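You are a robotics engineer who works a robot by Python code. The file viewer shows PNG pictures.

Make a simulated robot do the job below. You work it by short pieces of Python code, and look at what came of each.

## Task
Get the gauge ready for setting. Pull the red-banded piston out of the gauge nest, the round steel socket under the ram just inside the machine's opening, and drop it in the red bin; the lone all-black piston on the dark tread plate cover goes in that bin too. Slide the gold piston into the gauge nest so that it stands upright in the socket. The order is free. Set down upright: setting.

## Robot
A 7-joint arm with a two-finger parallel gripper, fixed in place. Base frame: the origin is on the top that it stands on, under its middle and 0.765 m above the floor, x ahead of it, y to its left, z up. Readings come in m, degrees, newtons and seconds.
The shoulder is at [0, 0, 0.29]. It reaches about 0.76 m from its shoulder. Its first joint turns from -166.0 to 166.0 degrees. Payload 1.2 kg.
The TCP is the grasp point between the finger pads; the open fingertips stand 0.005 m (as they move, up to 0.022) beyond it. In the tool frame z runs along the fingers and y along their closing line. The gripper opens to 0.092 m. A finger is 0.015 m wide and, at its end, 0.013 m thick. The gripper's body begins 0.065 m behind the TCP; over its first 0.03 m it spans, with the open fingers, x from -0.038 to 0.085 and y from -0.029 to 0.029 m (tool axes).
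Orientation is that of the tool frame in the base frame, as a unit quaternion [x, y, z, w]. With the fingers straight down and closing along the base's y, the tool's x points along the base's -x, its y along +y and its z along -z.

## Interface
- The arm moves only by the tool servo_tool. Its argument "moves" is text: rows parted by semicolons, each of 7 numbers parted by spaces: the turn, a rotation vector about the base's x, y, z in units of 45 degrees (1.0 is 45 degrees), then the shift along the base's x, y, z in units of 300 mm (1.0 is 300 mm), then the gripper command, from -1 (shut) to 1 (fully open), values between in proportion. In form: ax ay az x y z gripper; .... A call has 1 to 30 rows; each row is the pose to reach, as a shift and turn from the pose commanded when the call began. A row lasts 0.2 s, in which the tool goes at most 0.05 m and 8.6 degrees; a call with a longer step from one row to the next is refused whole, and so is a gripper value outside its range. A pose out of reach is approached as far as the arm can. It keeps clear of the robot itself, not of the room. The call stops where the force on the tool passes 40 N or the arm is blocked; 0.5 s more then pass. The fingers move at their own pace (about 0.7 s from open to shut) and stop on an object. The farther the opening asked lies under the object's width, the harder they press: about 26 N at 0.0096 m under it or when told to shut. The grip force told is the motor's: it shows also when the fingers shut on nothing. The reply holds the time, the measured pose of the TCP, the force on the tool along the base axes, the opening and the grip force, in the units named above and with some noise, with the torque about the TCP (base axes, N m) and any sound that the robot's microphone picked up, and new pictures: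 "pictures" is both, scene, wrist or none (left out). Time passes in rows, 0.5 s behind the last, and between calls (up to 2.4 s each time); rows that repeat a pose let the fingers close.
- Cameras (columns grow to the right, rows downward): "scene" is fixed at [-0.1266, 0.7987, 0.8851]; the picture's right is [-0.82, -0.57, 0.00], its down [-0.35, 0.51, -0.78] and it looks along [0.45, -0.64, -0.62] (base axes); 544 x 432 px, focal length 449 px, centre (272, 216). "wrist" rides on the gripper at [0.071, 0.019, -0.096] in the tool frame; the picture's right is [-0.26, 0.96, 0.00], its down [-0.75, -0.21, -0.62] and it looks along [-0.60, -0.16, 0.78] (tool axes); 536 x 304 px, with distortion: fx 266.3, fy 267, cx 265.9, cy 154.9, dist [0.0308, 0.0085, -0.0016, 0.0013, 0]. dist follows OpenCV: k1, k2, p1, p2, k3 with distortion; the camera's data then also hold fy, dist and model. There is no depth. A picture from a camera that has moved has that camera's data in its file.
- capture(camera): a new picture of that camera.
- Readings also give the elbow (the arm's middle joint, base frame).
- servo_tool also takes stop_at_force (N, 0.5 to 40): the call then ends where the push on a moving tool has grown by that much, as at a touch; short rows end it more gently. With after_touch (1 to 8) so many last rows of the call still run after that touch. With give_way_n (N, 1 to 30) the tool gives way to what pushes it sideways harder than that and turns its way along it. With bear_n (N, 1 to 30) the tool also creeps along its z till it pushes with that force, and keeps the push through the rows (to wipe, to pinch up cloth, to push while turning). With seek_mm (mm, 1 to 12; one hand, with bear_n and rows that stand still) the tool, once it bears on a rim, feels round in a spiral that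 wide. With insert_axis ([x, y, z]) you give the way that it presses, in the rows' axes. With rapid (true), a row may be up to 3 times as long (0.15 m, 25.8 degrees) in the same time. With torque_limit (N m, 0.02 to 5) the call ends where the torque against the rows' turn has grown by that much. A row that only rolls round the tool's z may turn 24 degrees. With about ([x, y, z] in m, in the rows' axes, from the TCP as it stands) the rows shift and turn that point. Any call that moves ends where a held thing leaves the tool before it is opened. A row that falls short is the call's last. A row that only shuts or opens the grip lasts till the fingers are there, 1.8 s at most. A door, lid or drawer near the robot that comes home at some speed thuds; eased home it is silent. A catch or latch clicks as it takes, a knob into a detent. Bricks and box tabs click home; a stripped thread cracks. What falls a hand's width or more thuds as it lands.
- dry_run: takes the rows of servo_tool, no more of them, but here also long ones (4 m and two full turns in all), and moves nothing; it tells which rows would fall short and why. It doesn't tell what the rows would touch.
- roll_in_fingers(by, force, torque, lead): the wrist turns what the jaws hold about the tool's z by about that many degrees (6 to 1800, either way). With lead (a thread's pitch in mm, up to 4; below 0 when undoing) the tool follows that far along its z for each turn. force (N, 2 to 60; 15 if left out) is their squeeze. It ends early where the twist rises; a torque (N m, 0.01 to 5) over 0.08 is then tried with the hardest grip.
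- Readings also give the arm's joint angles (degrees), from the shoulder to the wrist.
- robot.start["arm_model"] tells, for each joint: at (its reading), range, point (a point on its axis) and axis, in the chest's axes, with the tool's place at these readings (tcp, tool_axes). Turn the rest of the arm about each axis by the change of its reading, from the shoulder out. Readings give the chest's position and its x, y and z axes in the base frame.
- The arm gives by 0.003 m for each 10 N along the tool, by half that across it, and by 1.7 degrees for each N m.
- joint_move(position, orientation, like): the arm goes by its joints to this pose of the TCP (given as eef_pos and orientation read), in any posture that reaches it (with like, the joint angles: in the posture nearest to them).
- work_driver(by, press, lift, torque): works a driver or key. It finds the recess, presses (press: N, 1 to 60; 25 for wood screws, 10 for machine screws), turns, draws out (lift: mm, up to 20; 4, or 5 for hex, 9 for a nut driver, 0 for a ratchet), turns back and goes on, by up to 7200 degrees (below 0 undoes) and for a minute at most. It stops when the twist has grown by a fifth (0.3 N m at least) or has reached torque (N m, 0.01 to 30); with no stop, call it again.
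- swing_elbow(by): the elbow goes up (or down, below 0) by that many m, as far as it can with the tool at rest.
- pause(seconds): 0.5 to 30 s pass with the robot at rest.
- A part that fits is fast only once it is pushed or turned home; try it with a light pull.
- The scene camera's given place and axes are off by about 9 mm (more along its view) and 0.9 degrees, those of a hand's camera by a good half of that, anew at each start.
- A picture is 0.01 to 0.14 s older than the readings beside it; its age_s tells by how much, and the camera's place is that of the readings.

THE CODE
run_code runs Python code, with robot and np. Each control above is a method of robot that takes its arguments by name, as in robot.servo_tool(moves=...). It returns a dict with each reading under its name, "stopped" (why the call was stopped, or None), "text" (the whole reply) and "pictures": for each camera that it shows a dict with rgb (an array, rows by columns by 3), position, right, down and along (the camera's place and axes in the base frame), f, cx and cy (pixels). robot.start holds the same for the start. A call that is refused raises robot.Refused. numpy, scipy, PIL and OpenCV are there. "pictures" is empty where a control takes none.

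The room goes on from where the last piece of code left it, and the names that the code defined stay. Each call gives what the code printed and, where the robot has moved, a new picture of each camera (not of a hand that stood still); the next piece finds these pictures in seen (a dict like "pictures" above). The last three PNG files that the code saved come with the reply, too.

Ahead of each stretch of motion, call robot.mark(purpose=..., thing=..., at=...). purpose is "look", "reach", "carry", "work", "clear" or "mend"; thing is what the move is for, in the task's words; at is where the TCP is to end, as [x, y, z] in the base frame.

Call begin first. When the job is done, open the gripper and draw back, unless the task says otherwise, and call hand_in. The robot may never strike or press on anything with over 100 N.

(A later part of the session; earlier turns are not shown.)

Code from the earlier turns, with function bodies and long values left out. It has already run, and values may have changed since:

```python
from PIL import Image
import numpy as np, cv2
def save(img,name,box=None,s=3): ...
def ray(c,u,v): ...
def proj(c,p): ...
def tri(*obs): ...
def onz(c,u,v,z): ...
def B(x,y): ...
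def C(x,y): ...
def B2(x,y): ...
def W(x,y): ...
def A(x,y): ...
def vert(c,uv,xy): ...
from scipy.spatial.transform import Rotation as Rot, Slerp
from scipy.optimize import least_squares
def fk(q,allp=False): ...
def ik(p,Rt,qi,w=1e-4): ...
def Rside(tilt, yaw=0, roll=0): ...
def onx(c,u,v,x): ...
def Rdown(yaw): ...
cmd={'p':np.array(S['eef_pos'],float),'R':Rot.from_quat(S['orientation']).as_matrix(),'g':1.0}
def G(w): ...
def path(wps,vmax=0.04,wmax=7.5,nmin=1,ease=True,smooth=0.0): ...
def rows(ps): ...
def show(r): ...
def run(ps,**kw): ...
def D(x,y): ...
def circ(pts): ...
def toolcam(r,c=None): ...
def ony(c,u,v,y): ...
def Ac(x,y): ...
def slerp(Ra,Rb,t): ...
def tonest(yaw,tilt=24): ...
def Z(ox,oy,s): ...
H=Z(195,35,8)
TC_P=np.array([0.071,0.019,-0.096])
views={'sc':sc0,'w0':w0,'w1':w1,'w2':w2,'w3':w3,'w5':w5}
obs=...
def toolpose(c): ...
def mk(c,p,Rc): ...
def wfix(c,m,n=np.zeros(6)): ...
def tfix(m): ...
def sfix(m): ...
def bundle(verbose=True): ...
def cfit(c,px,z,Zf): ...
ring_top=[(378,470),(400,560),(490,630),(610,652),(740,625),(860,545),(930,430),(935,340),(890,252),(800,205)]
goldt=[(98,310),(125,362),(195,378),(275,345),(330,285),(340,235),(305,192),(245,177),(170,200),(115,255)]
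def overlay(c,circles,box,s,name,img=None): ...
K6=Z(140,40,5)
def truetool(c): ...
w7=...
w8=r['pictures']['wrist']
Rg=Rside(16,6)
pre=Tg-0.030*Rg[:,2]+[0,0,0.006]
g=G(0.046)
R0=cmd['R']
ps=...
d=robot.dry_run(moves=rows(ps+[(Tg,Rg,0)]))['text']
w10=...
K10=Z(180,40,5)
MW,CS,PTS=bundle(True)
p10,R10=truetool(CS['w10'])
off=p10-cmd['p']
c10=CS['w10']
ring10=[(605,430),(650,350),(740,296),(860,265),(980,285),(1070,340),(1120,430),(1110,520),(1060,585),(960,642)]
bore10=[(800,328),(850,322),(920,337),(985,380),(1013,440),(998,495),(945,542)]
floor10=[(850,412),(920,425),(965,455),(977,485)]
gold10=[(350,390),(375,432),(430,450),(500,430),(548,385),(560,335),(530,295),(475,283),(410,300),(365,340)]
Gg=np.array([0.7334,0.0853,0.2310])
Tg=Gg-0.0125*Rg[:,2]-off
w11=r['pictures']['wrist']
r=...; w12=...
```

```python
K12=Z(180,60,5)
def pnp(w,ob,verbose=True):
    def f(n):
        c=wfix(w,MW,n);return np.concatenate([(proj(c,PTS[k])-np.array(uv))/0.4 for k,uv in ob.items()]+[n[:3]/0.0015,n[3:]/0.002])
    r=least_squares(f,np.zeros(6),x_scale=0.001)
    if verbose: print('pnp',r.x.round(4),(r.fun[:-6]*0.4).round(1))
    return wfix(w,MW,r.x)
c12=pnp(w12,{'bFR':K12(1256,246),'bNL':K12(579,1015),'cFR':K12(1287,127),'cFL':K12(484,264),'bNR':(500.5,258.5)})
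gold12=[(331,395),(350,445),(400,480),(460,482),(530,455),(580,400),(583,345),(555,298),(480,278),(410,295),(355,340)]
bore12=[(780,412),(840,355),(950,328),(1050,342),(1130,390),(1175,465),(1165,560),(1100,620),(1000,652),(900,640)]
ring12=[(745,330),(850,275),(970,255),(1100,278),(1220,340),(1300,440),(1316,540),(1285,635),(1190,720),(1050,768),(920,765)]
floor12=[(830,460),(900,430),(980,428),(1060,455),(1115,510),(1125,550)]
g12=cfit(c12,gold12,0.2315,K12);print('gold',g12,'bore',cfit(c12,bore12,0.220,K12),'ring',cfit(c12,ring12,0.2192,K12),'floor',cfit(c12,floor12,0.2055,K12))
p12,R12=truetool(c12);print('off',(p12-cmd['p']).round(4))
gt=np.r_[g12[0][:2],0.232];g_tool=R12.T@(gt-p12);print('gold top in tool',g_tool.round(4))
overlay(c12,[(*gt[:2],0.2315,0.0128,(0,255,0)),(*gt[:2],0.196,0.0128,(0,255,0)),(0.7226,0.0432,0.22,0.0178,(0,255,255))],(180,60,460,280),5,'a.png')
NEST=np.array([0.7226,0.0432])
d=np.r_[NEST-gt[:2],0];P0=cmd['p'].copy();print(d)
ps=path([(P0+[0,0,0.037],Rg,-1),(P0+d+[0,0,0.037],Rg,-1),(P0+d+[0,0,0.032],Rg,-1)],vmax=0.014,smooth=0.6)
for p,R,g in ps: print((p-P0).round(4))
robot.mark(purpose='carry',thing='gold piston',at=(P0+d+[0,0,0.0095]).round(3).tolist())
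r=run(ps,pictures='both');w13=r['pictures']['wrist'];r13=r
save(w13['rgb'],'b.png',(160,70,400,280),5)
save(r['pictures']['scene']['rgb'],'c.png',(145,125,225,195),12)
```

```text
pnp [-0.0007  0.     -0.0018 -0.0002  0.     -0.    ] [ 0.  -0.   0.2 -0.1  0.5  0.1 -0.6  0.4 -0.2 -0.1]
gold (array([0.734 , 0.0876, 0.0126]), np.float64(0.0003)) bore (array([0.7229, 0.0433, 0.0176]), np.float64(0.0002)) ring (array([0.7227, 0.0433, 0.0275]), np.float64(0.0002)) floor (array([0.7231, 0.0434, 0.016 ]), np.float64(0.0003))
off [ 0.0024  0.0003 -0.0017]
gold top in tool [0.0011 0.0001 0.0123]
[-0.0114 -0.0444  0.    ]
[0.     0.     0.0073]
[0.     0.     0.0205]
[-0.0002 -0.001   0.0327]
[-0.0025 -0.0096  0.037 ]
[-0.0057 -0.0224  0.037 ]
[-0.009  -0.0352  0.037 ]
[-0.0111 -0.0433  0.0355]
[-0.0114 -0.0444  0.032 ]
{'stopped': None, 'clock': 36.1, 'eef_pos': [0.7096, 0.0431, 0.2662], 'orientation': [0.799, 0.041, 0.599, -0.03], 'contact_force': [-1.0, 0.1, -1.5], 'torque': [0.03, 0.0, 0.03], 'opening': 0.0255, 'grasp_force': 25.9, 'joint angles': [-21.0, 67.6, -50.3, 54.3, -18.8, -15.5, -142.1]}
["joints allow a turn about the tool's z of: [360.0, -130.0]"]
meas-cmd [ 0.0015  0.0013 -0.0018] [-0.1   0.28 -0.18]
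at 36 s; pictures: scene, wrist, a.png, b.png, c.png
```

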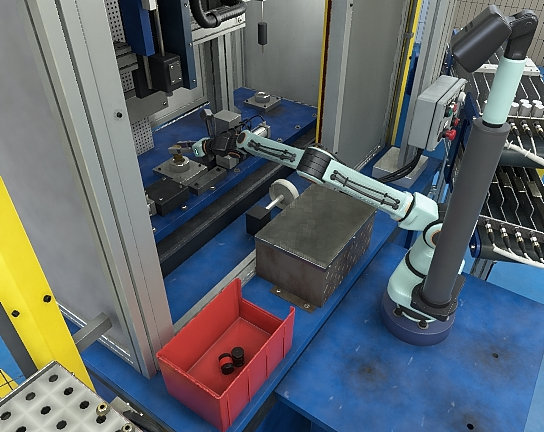

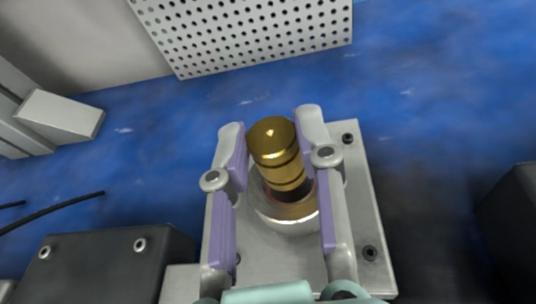

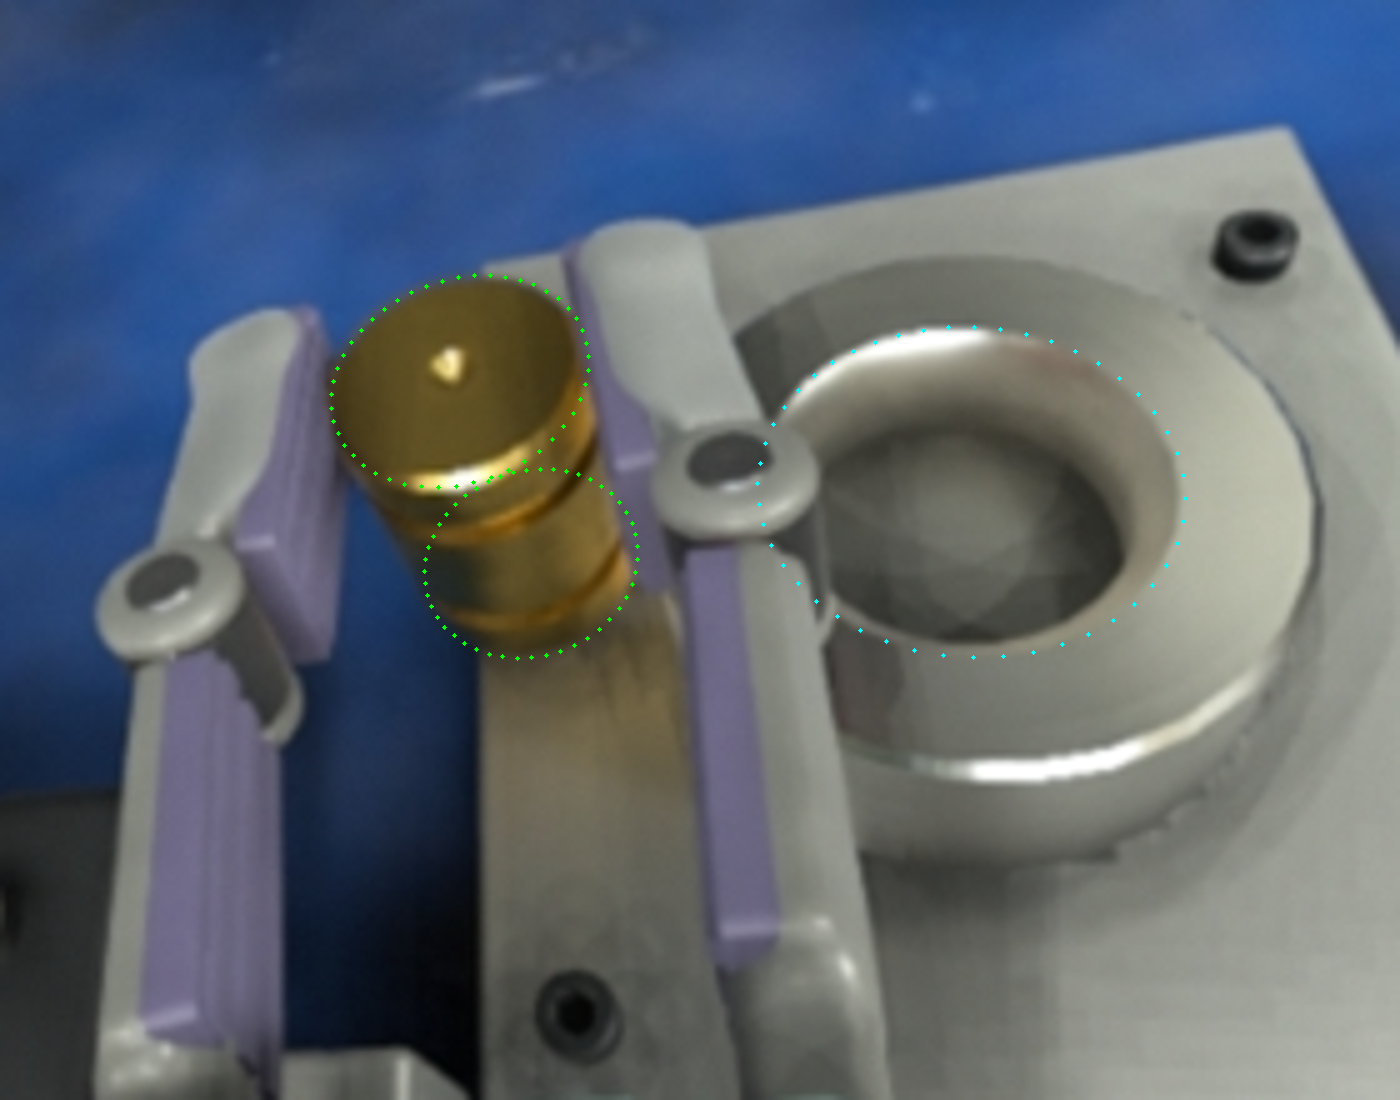

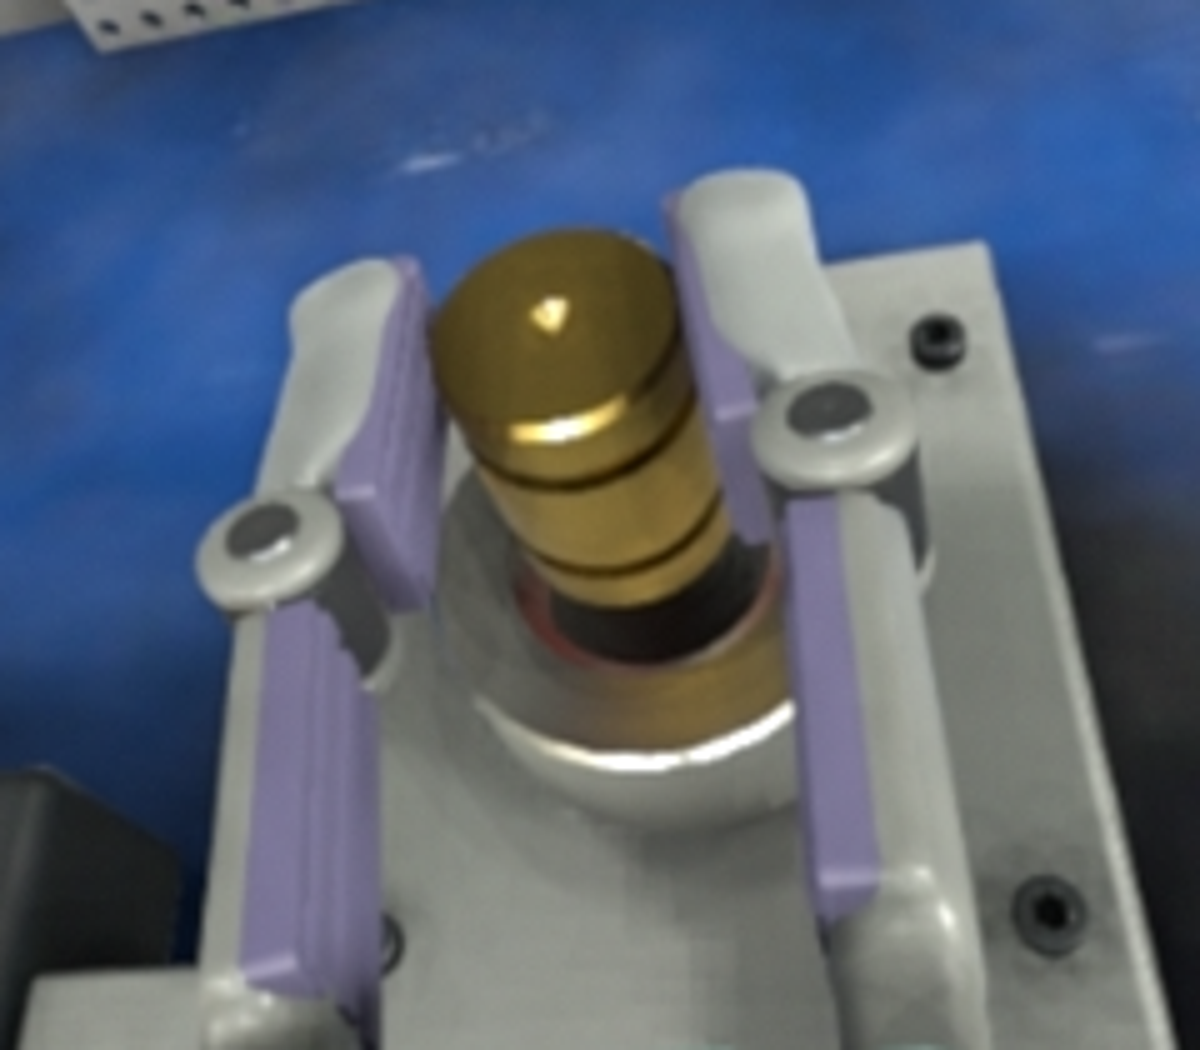

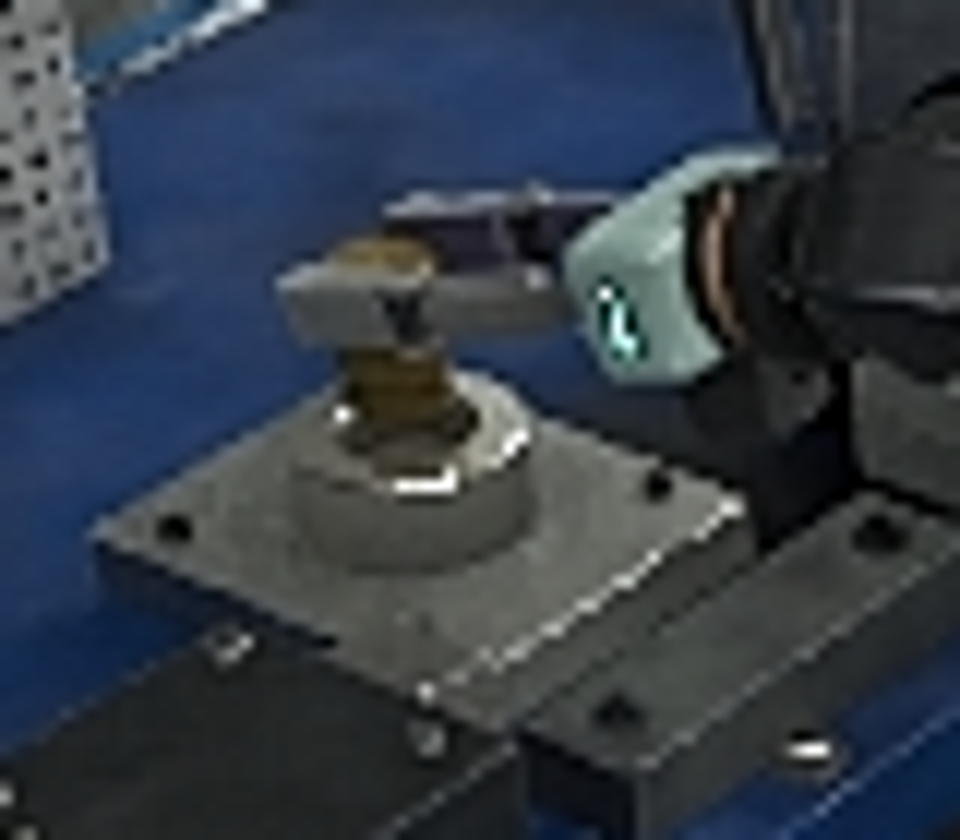

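```python
K13=Z(160,70,5)
c13=pnp(w13,{'bFR':K13(938,341),'bNR':K13(1050,914),'cFR':K13(987,242),'cNR':(397.5,298)})
p13,R13=truetool(c13);gt=p13+R13@g_tool;print('gold top',gt.round(4))
e=np.r_[NEST+[0.0002,0]-gt[:2],0];print(e)
assert np.linalg.norm(e)<0.003
P1=cmd['p']+e;dz=gt[2]-0.2416;print(dz)
ps=[(P1-[0,0,z],Rg,-1) for z in (0.003,0.008,0.013,0.017,dz-0.002,dz-0.0005,dz+0.001,dz+0.002,dz+0.003)]
robot.mark(purpose='carry',thing='gold piston',at=(P1-[0,0,dz]).round(3).tolist())
r=run(ps,stop_at_force=3,pictures='both');w14=r['pictures']['wrist'];r14=r
save(w14['rgb'],'b.png',(160,70,420,300),5)
save(r['pictures']['scene']['rgb'],'c.png',(145,125,225,195),12)
```

```text
pnp [ 0.0012 -0.0002 -0.0035 -0.     -0.0009  0.0029] [-0.2  0.2  0.2  2.2 -0.3 -0.4  0.2 -1.8]
gold top [0.724  0.0434 0.2619]
[-0.00121771 -0.00015617  0.        ]
0.02027767440867098
{'stopped': "stopped in row 9: the force on the tool changed by as much as was asked; the commanded pose now lies on the row's line, as far along as the tool got", 'clock': 38.5, 'eef_pos': [0.7076, 0.0419, 0.2466], 'orientation': [0.799, 0.041, 0.599, -0.031], 'contact_force': [0.8, -0.5, -0.3], 'torque': [0.02, 0.0, 0.04], 'opening': 0.0255, 'grasp_force': 26.5, 'joint angles': [-21.3, 69.2, -49.7, 55.8, -17.4, -18.0, -142.0]}
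["joints allow a turn about the tool's z of: [360.0, -130.0]", "stopped in row 9: the force on the tool changed by as much as was asked; the commanded pose now lies on the row's line, as far along as the tool got"]
meas-cmd [0. 0. 0.] [0. 0. 0.]
at 39 s; pictures: scene, wrist, b.png, c.png
```

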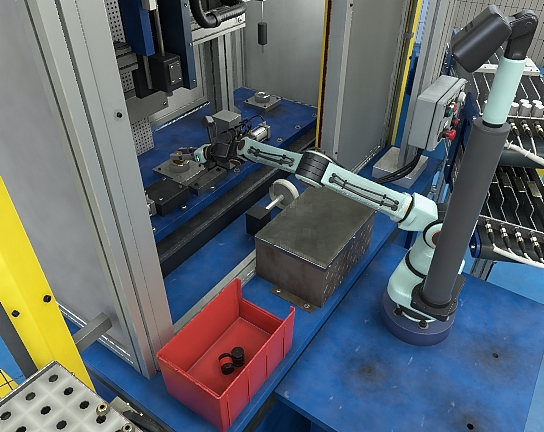

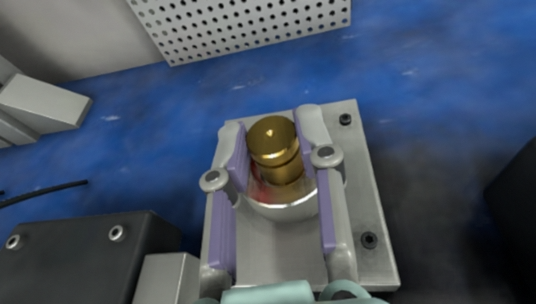

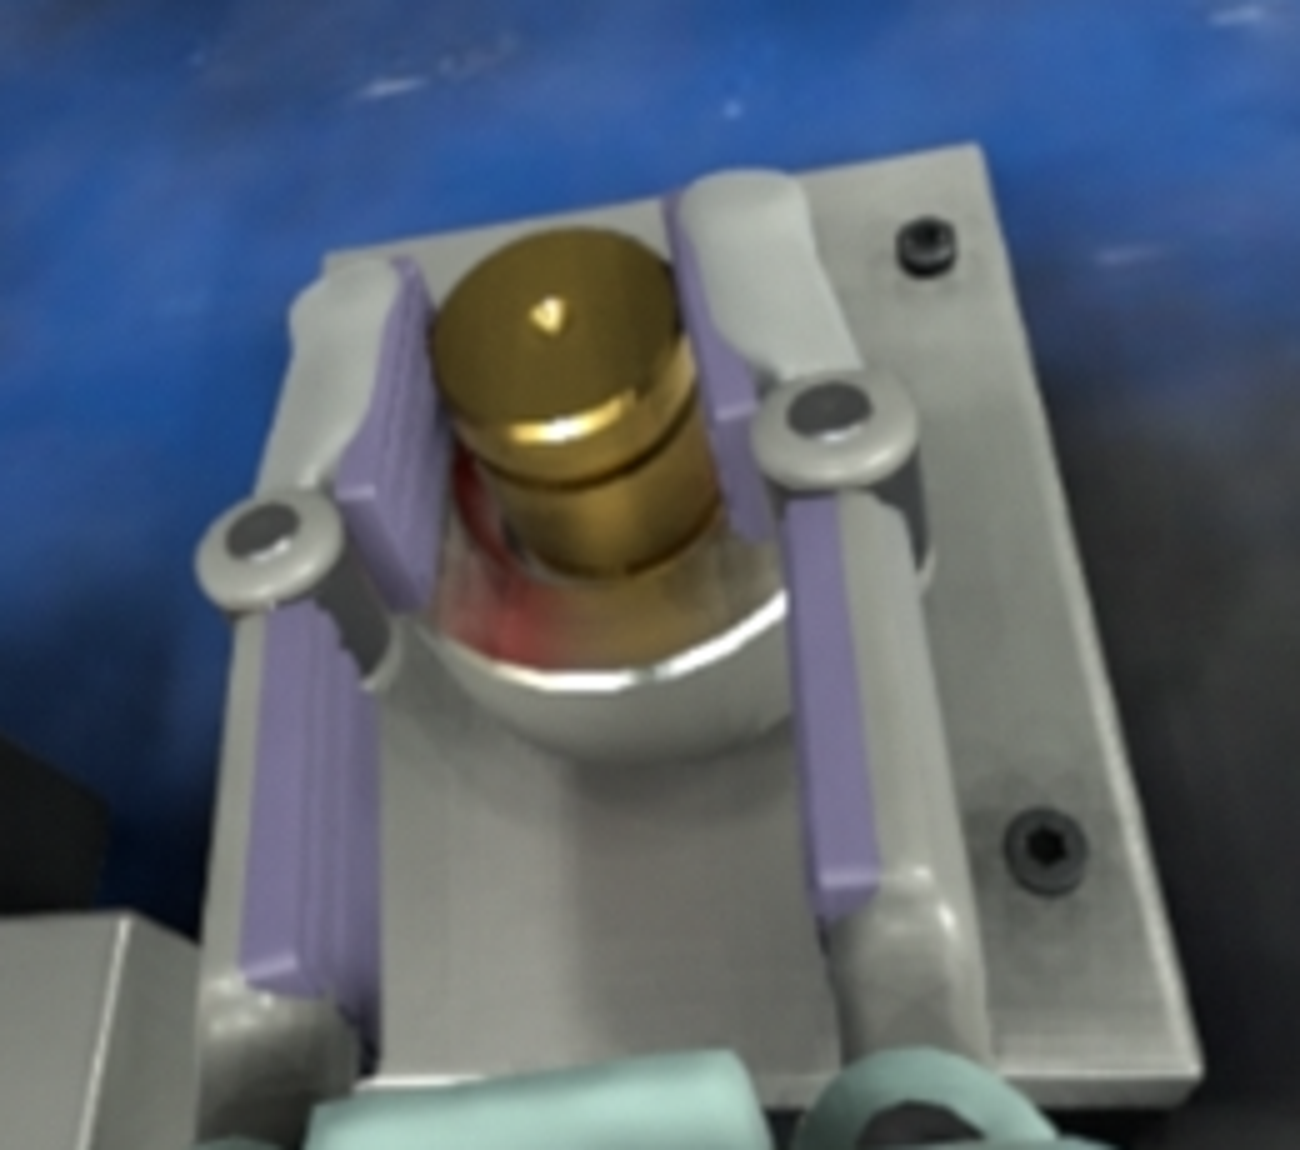

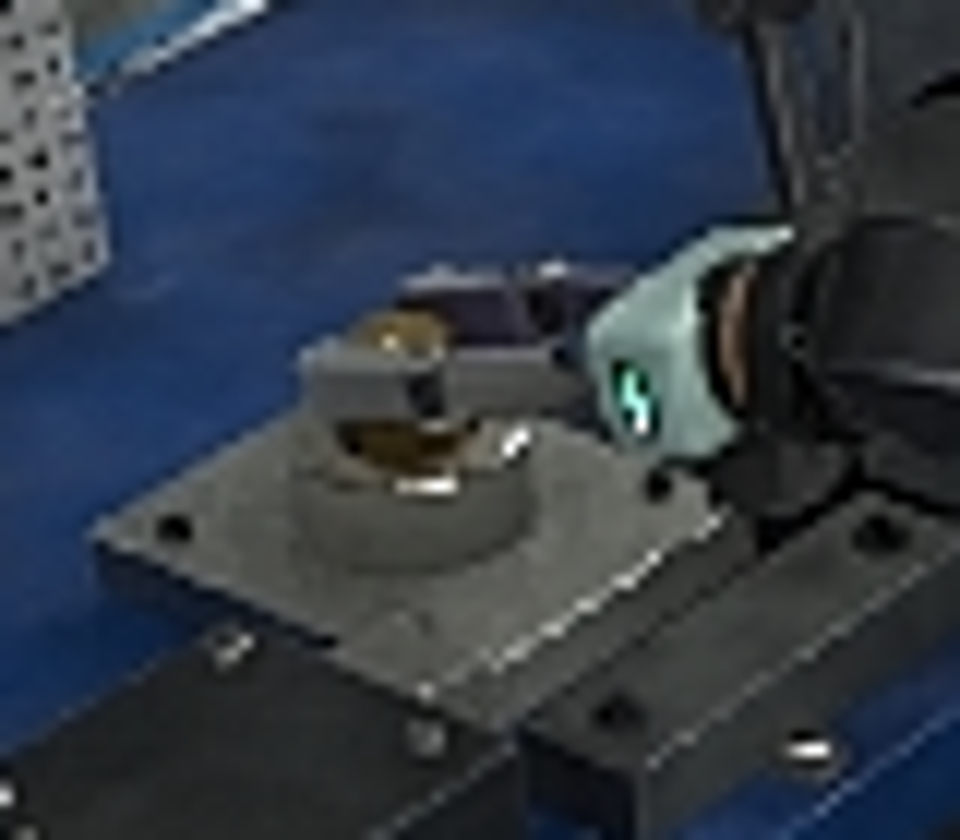

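```python
c14=pnp(w14,{'bFR':K13(927,246),'bNR':K13(1046,851),'cFR':K13(978,145),'cNR':K13(1201,1070),'cFL':K13(326,255)})
p14,R14=truetool(c14);gt=p14+R14@g_tool;print('gold top',gt.round(4),'red top was',PTS['redtop'].round(4))
if abs(gt[2]-PTS['redtop'][2])<0.0025:
    end=np.array([0.46,0.035,0.34])
    robot.mark(purpose='clear',thing='gold piston',at=end.tolist())
    P2=cmd['p'].copy()
    r=run([(P2,cmd['R'],G(0.05))])
    ps=path([(P2-0.05*Rg[:,2]+[0,0,0.012],cmd['R'],G(0.06))],vmax=0.02)
    r=run(ps,pictures='both');w15=r['pictures']['wrist'];sc15=r['pictures']['scene']
    c15=wfix(w15,MW)
    save(w15['rgb'],'a.png',(180,30,400,230),5)
    save(sc15['rgb'],'c.png',(145,125,225,195),12)
```

```text
pnp [0.0003 0.0004 0.0001 0.0002 0.     0.0014] [-0.2  0.4  0.3 -0.1  0.  -0.1 -0.1 -0.1 -0.2  0. ]
gold top [0.7211 0.0425 0.2447] red top was [0.7235 0.0432 0.2416]
at 39 s; pictures: none, as the robot has not moved
```

```python
end=np.array([0.44,0.035,0.35])
robot.mark(purpose='clear',thing='gold piston',at=end.tolist())
P2=cmd['p'].copy()
r=run([(P2,cmd['R'],G(0.05))])
ps=path([(P2-0.05*Rg[:,2]+[0,0,0.012],cmd['R'],G(0.06))],vmax=0.02)
r=run(ps,pictures='both');w15=r['pictures']['wrist'];sc15=r['pictures']['scene']
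save(w15['rgb'],'a.png',(180,30,400,230),5)
save(sc15['rgb'],'c.png',(145,125,225,195),12)
```

```text
{'stopped': None, 'clock': 39.3, 'eef_pos': [0.7076, 0.0418, 0.2465], 'orientation': [0.799, 0.041, 0.599, -0.031], 'contact_force': [0.0, 0.0, 0.5], 'torque': [0.0, 0.02, 0.0], 'opening': 0.0496, 'grasp_force': 0.0, 'joint angles': [-21.3, 69.2, -49.7, 55.8, -17.4, -18.0, -142.0]}
['mean force: [0.02, 0.17, 0.04]', "joints allow a turn about the tool's z of: [360.0, -130.0]"]
meas-cmd [ 0.     -0.0001 -0.0001] [0. 0. 0.]
{'stopped': None, 'clock': 41.0, 'eef_pos': [0.6597, 0.0356, 0.2716], 'orientation': [0.799, 0.041, 0.599, -0.031], 'contact_force': [-0.2, -0.8, -0.3], 'torque': [-0.01, -0.01, 0.0], 'opening': 0.0596, 'grasp_force': 0.1, 'joint angles': [-29.0, 59.5, -53.8, 76.3, -21.6, -25.5, -148.1]}
["joints allow a turn about the tool's z of: [360.0, -130.0]"]
meas-cmd [-0.0001 -0.0013 -0.0008] [-0.  0.  0.]
at 41 s; pictures: scene, wrist, a.png, c.png
```

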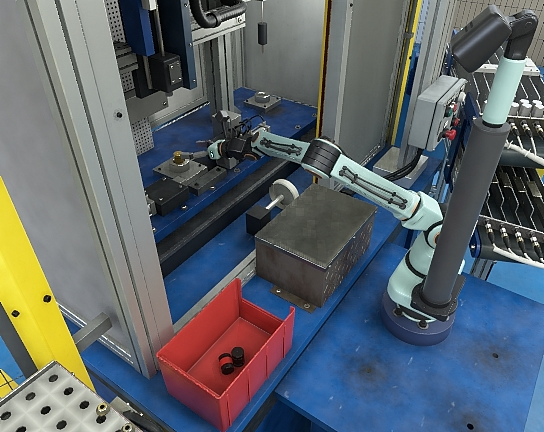

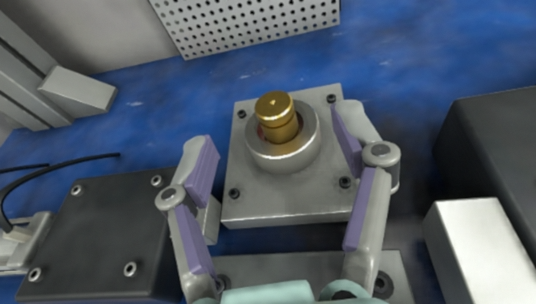

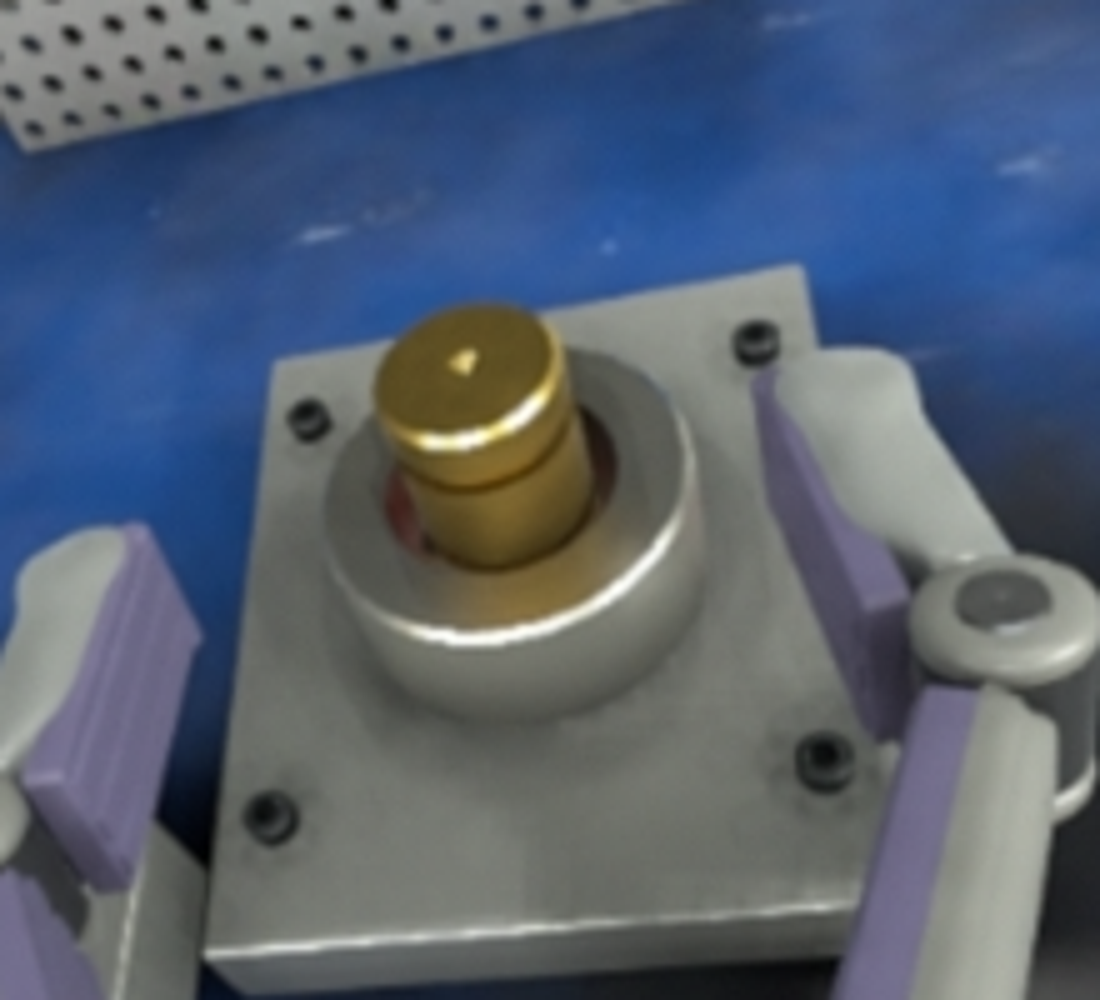

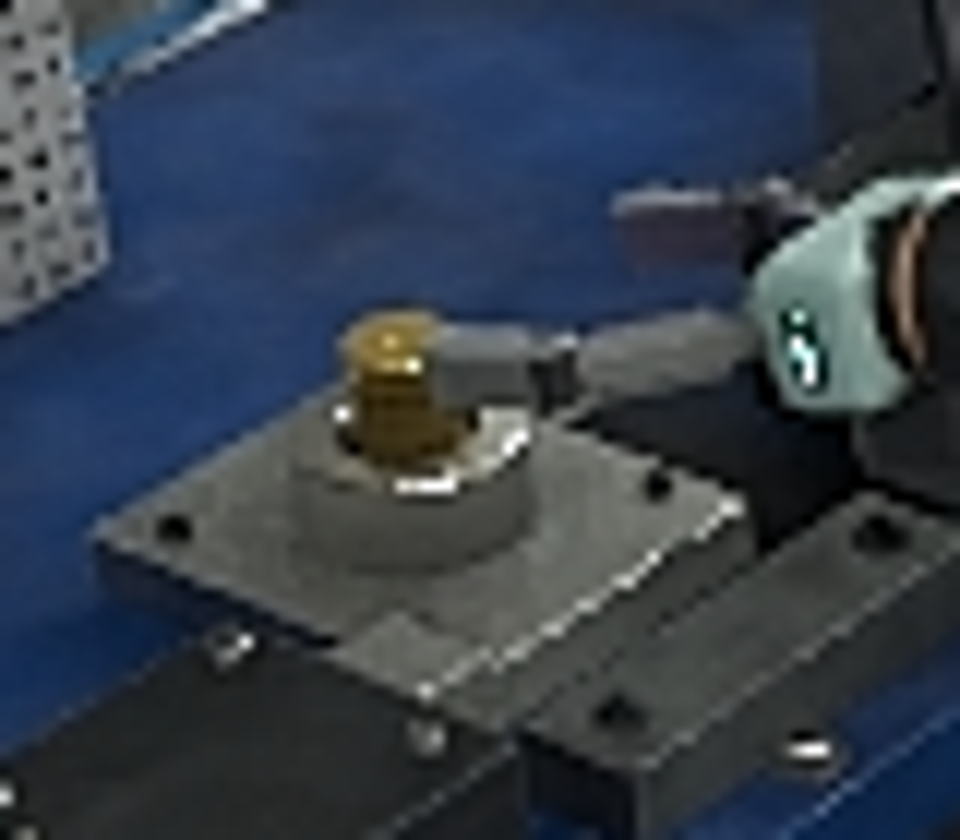

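```python
K15=Z(180,30,5)
c15=pnp(w15,{'bFR':K15(757,343),'bNR':K15(826,761),'bNL':K15(271,817),'bFL':K15(309,420),'cFR':K15(802,265),'cFL':K15(274,361)})
print('gold top',tri((c15,*K15(467,371)),(CS['sc'],*Z(145,125,12)(396,347))),'red was',PTS['redtop'].round(4))
overlay(c15,[(0.7226,0.0432,0.2412,0.0128,(0,255,0)),(0.7226,0.0432,0.22,0.0128,(0,255,255))],(220,70,350,190),8,'a.png')
end=np.array([0.36,0.04,0.35])
ps=path([([0.55,0.03,0.315],Rside(24,4),0.7),(end,Rside(55,0),1.0)],vmax=0.04,smooth=1.0)
d=robot.dry_run(moves=rows(ps))['text'];print(d)
if d.startswith('every row'):
    robot.mark(purpose='clear',thing='gold piston',at=end.tolist())
    r=run(ps,pictures='both');sc=r['pictures']['scene']['rgb']
    a=Image.fromarray(sc).crop((145,125,245,225)).resize((700,700),Image.BICUBIC);b=Image.fromarray(sc).crop((150,275,305,430)).resize((700,700),Image.BICUBIC)
    im=Image.new('RGB',(1400,700));im.paste(a,(0,0));im.paste(b,(700,0));im.save('c.png')
```

```text
pnp [ 0.0003 -0.0001 -0.0009  0.0002 -0.0005  0.0007] [-0.2 -0.   0.1  0.3  0.4 -0.2  0.  -0.2 -0.2 -0.  -0.2  0.1]
gold top (array([0.7227, 0.0428, 0.242 ]), [0.0001, 0.0001]) red was [0.7235 0.0432 0.2416]
every row is in reach
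{'stopped': None, 'clock': 44.6, 'eef_pos': [0.3601, 0.0384, 0.3507], 'orientation': [0.953, 0.001, 0.304, 0.0], 'contact_force': [1.0, 0.0, 0.3], 'torque': [-0.01, 0.02, 0.0], 'opening': 0.0893, 'grasp_force': 0.1, 'joint angles': [-78.3, 47.4, -125.4, 116.4, -73.1, 22.7, -154.4]}
["joints allow a turn about the tool's z of: [10.0, -20.0]"]
meas-cmd [ 0.0001 -0.0016  0.0007] [-0.03 -0.38  0.11]
at 45 s; pictures: scene, wrist, a.png, c.png
```

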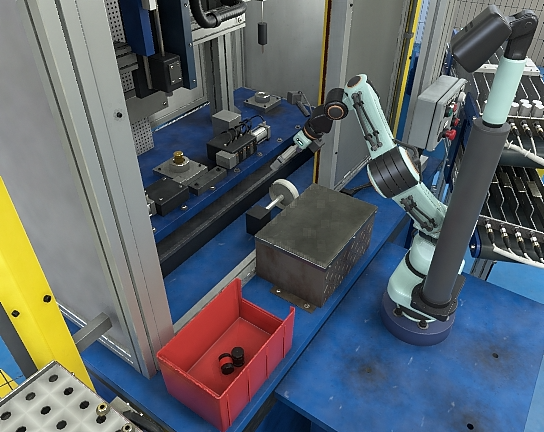

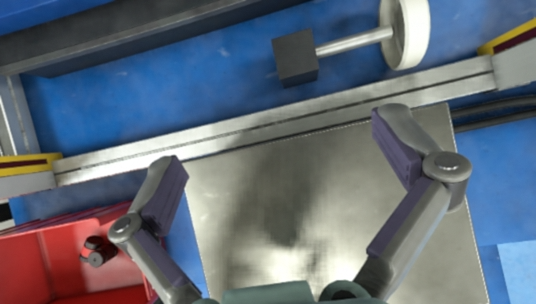

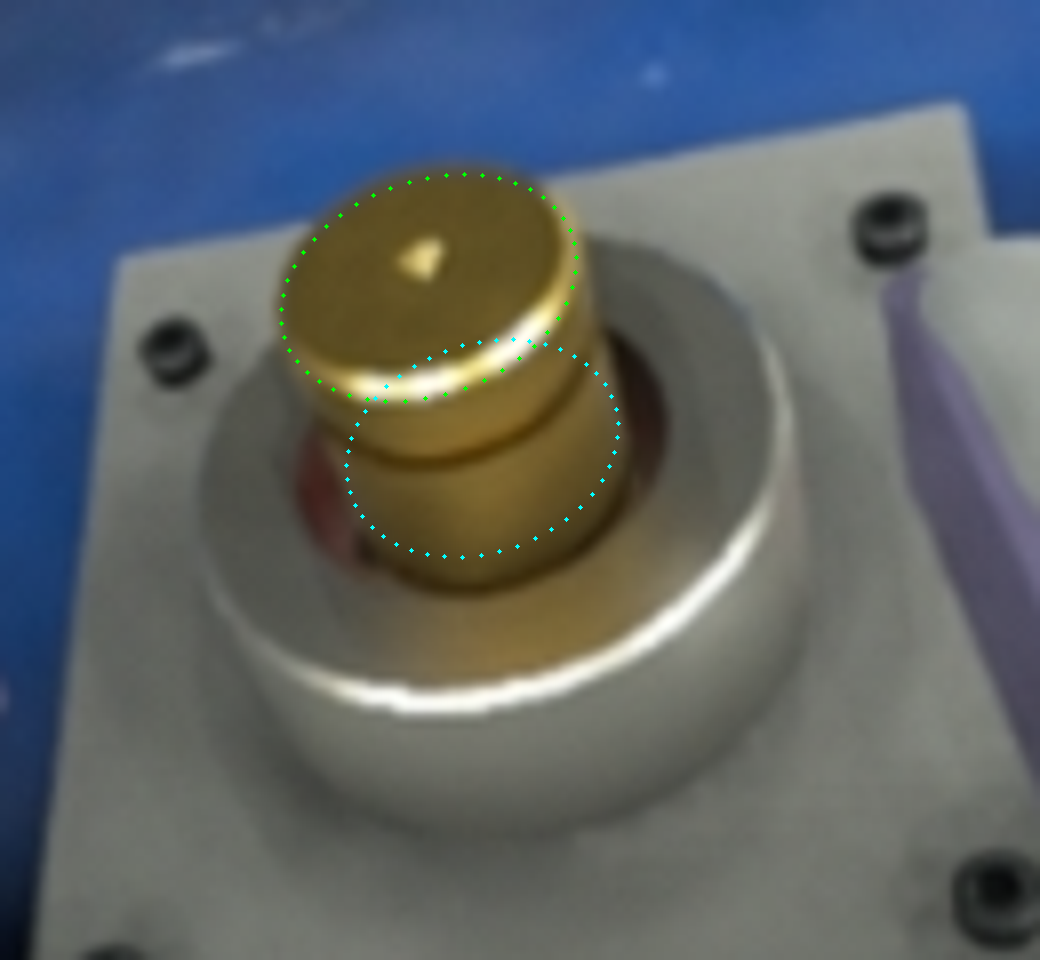

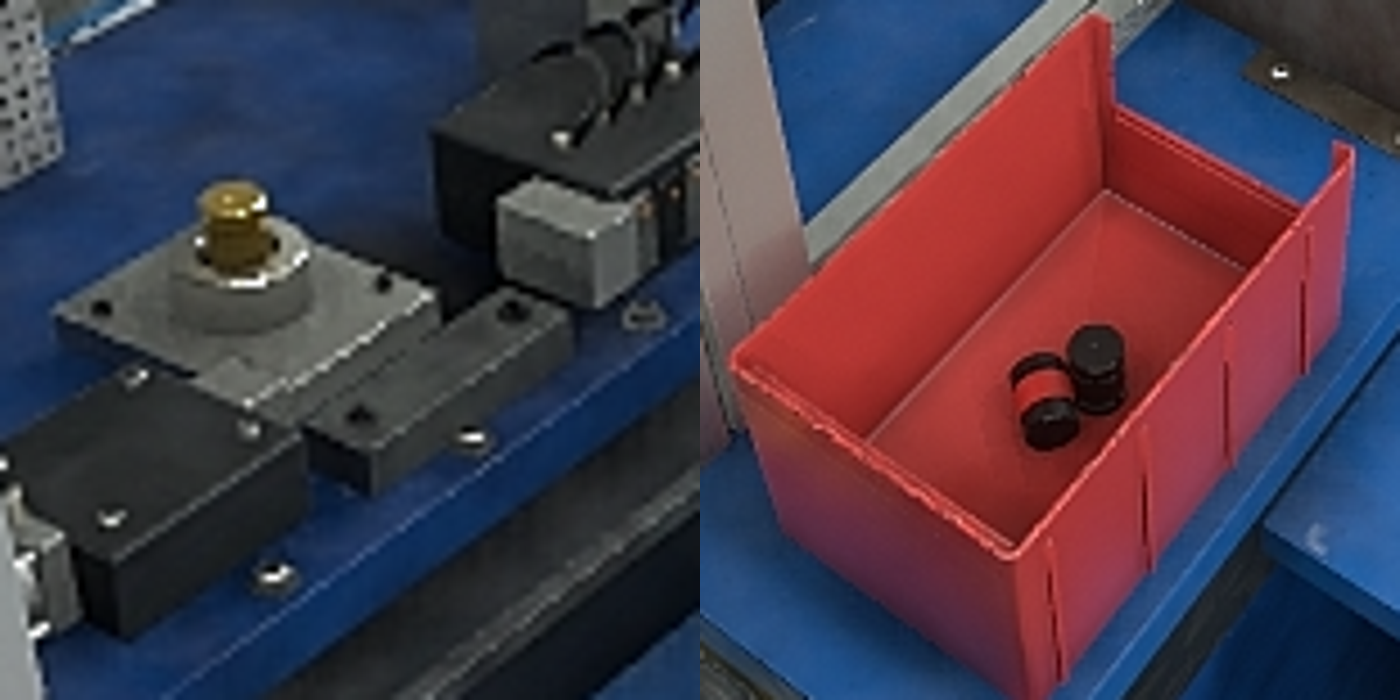

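```python
print(r['elbow'],r['text']);save(seen['scene']['rgb'],'a.png',(260,50,520,350),4)
```

```text
[0.0644, 0.1918, 0.4999] clock: 44.6
eef_pos: [0.3601, 0.0384, 0.3507]
orientation: [0.953, 0.001, 0.304, 0.0]
contact_force: [1.0, 0.0, 0.3]
torque: [-0.01, 0.02, 0.0]
opening: 0.0893
grasp_force: 0.1
joint angles: [-78.3, 47.4, -125.4, 116.4, -73.1, 22.7, -154.4]
elbow: [0.0644, 0.1918, 0.4999]
joints allow a turn about the tool's z of: [10.0, -20.0]
chest position: [0.0, -0.0004, 0.2902]
chest axes: [[1.0, 0.0, 0.0], [0.0, 1.0, 0.0], [0.0, 0.0, 1.0]]
at 45 s; pictures: a.png
```

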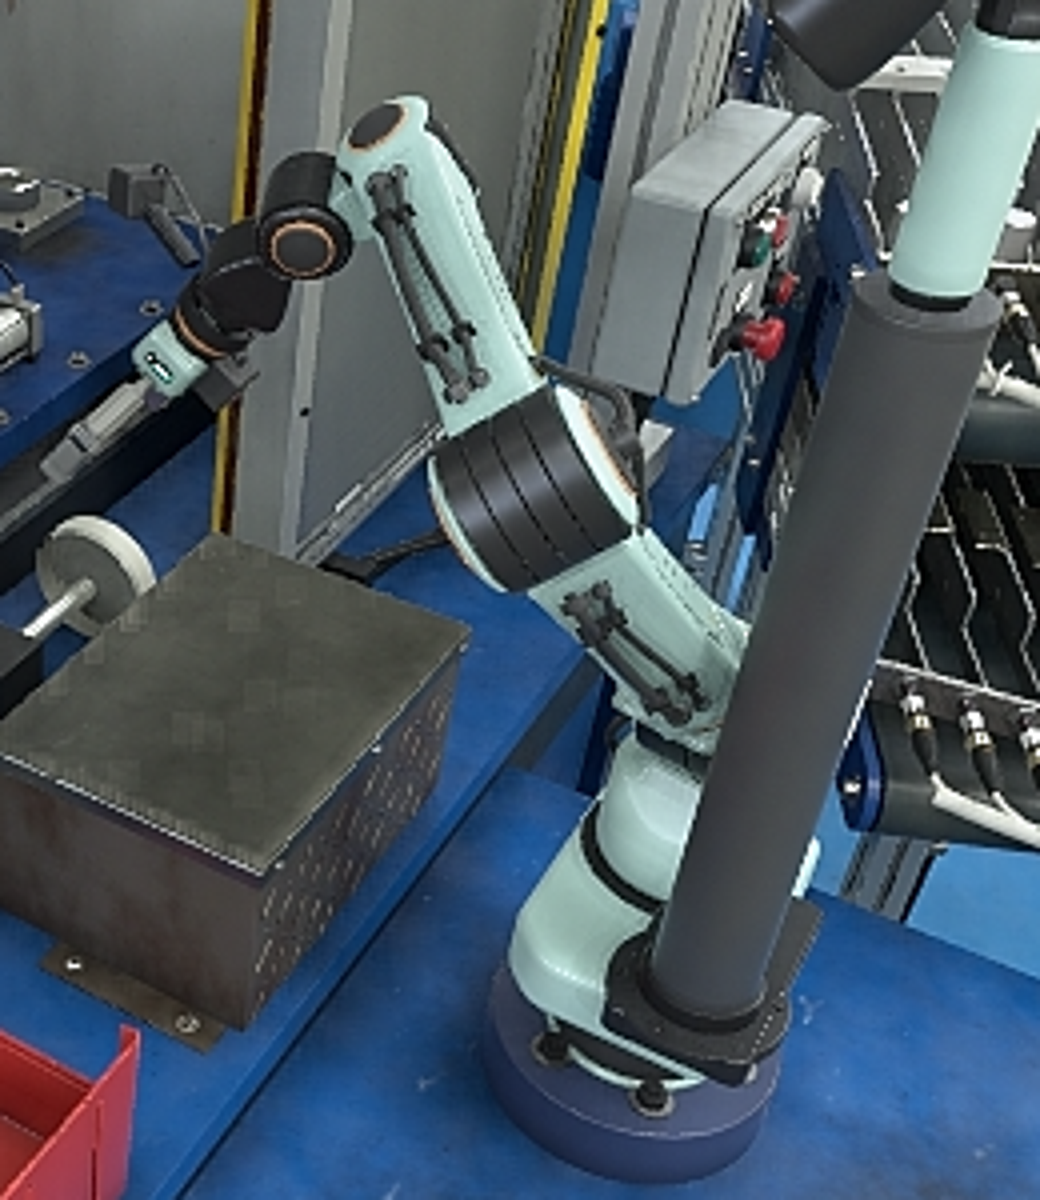

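Request:
hand_in()

```text
Handed in.
```

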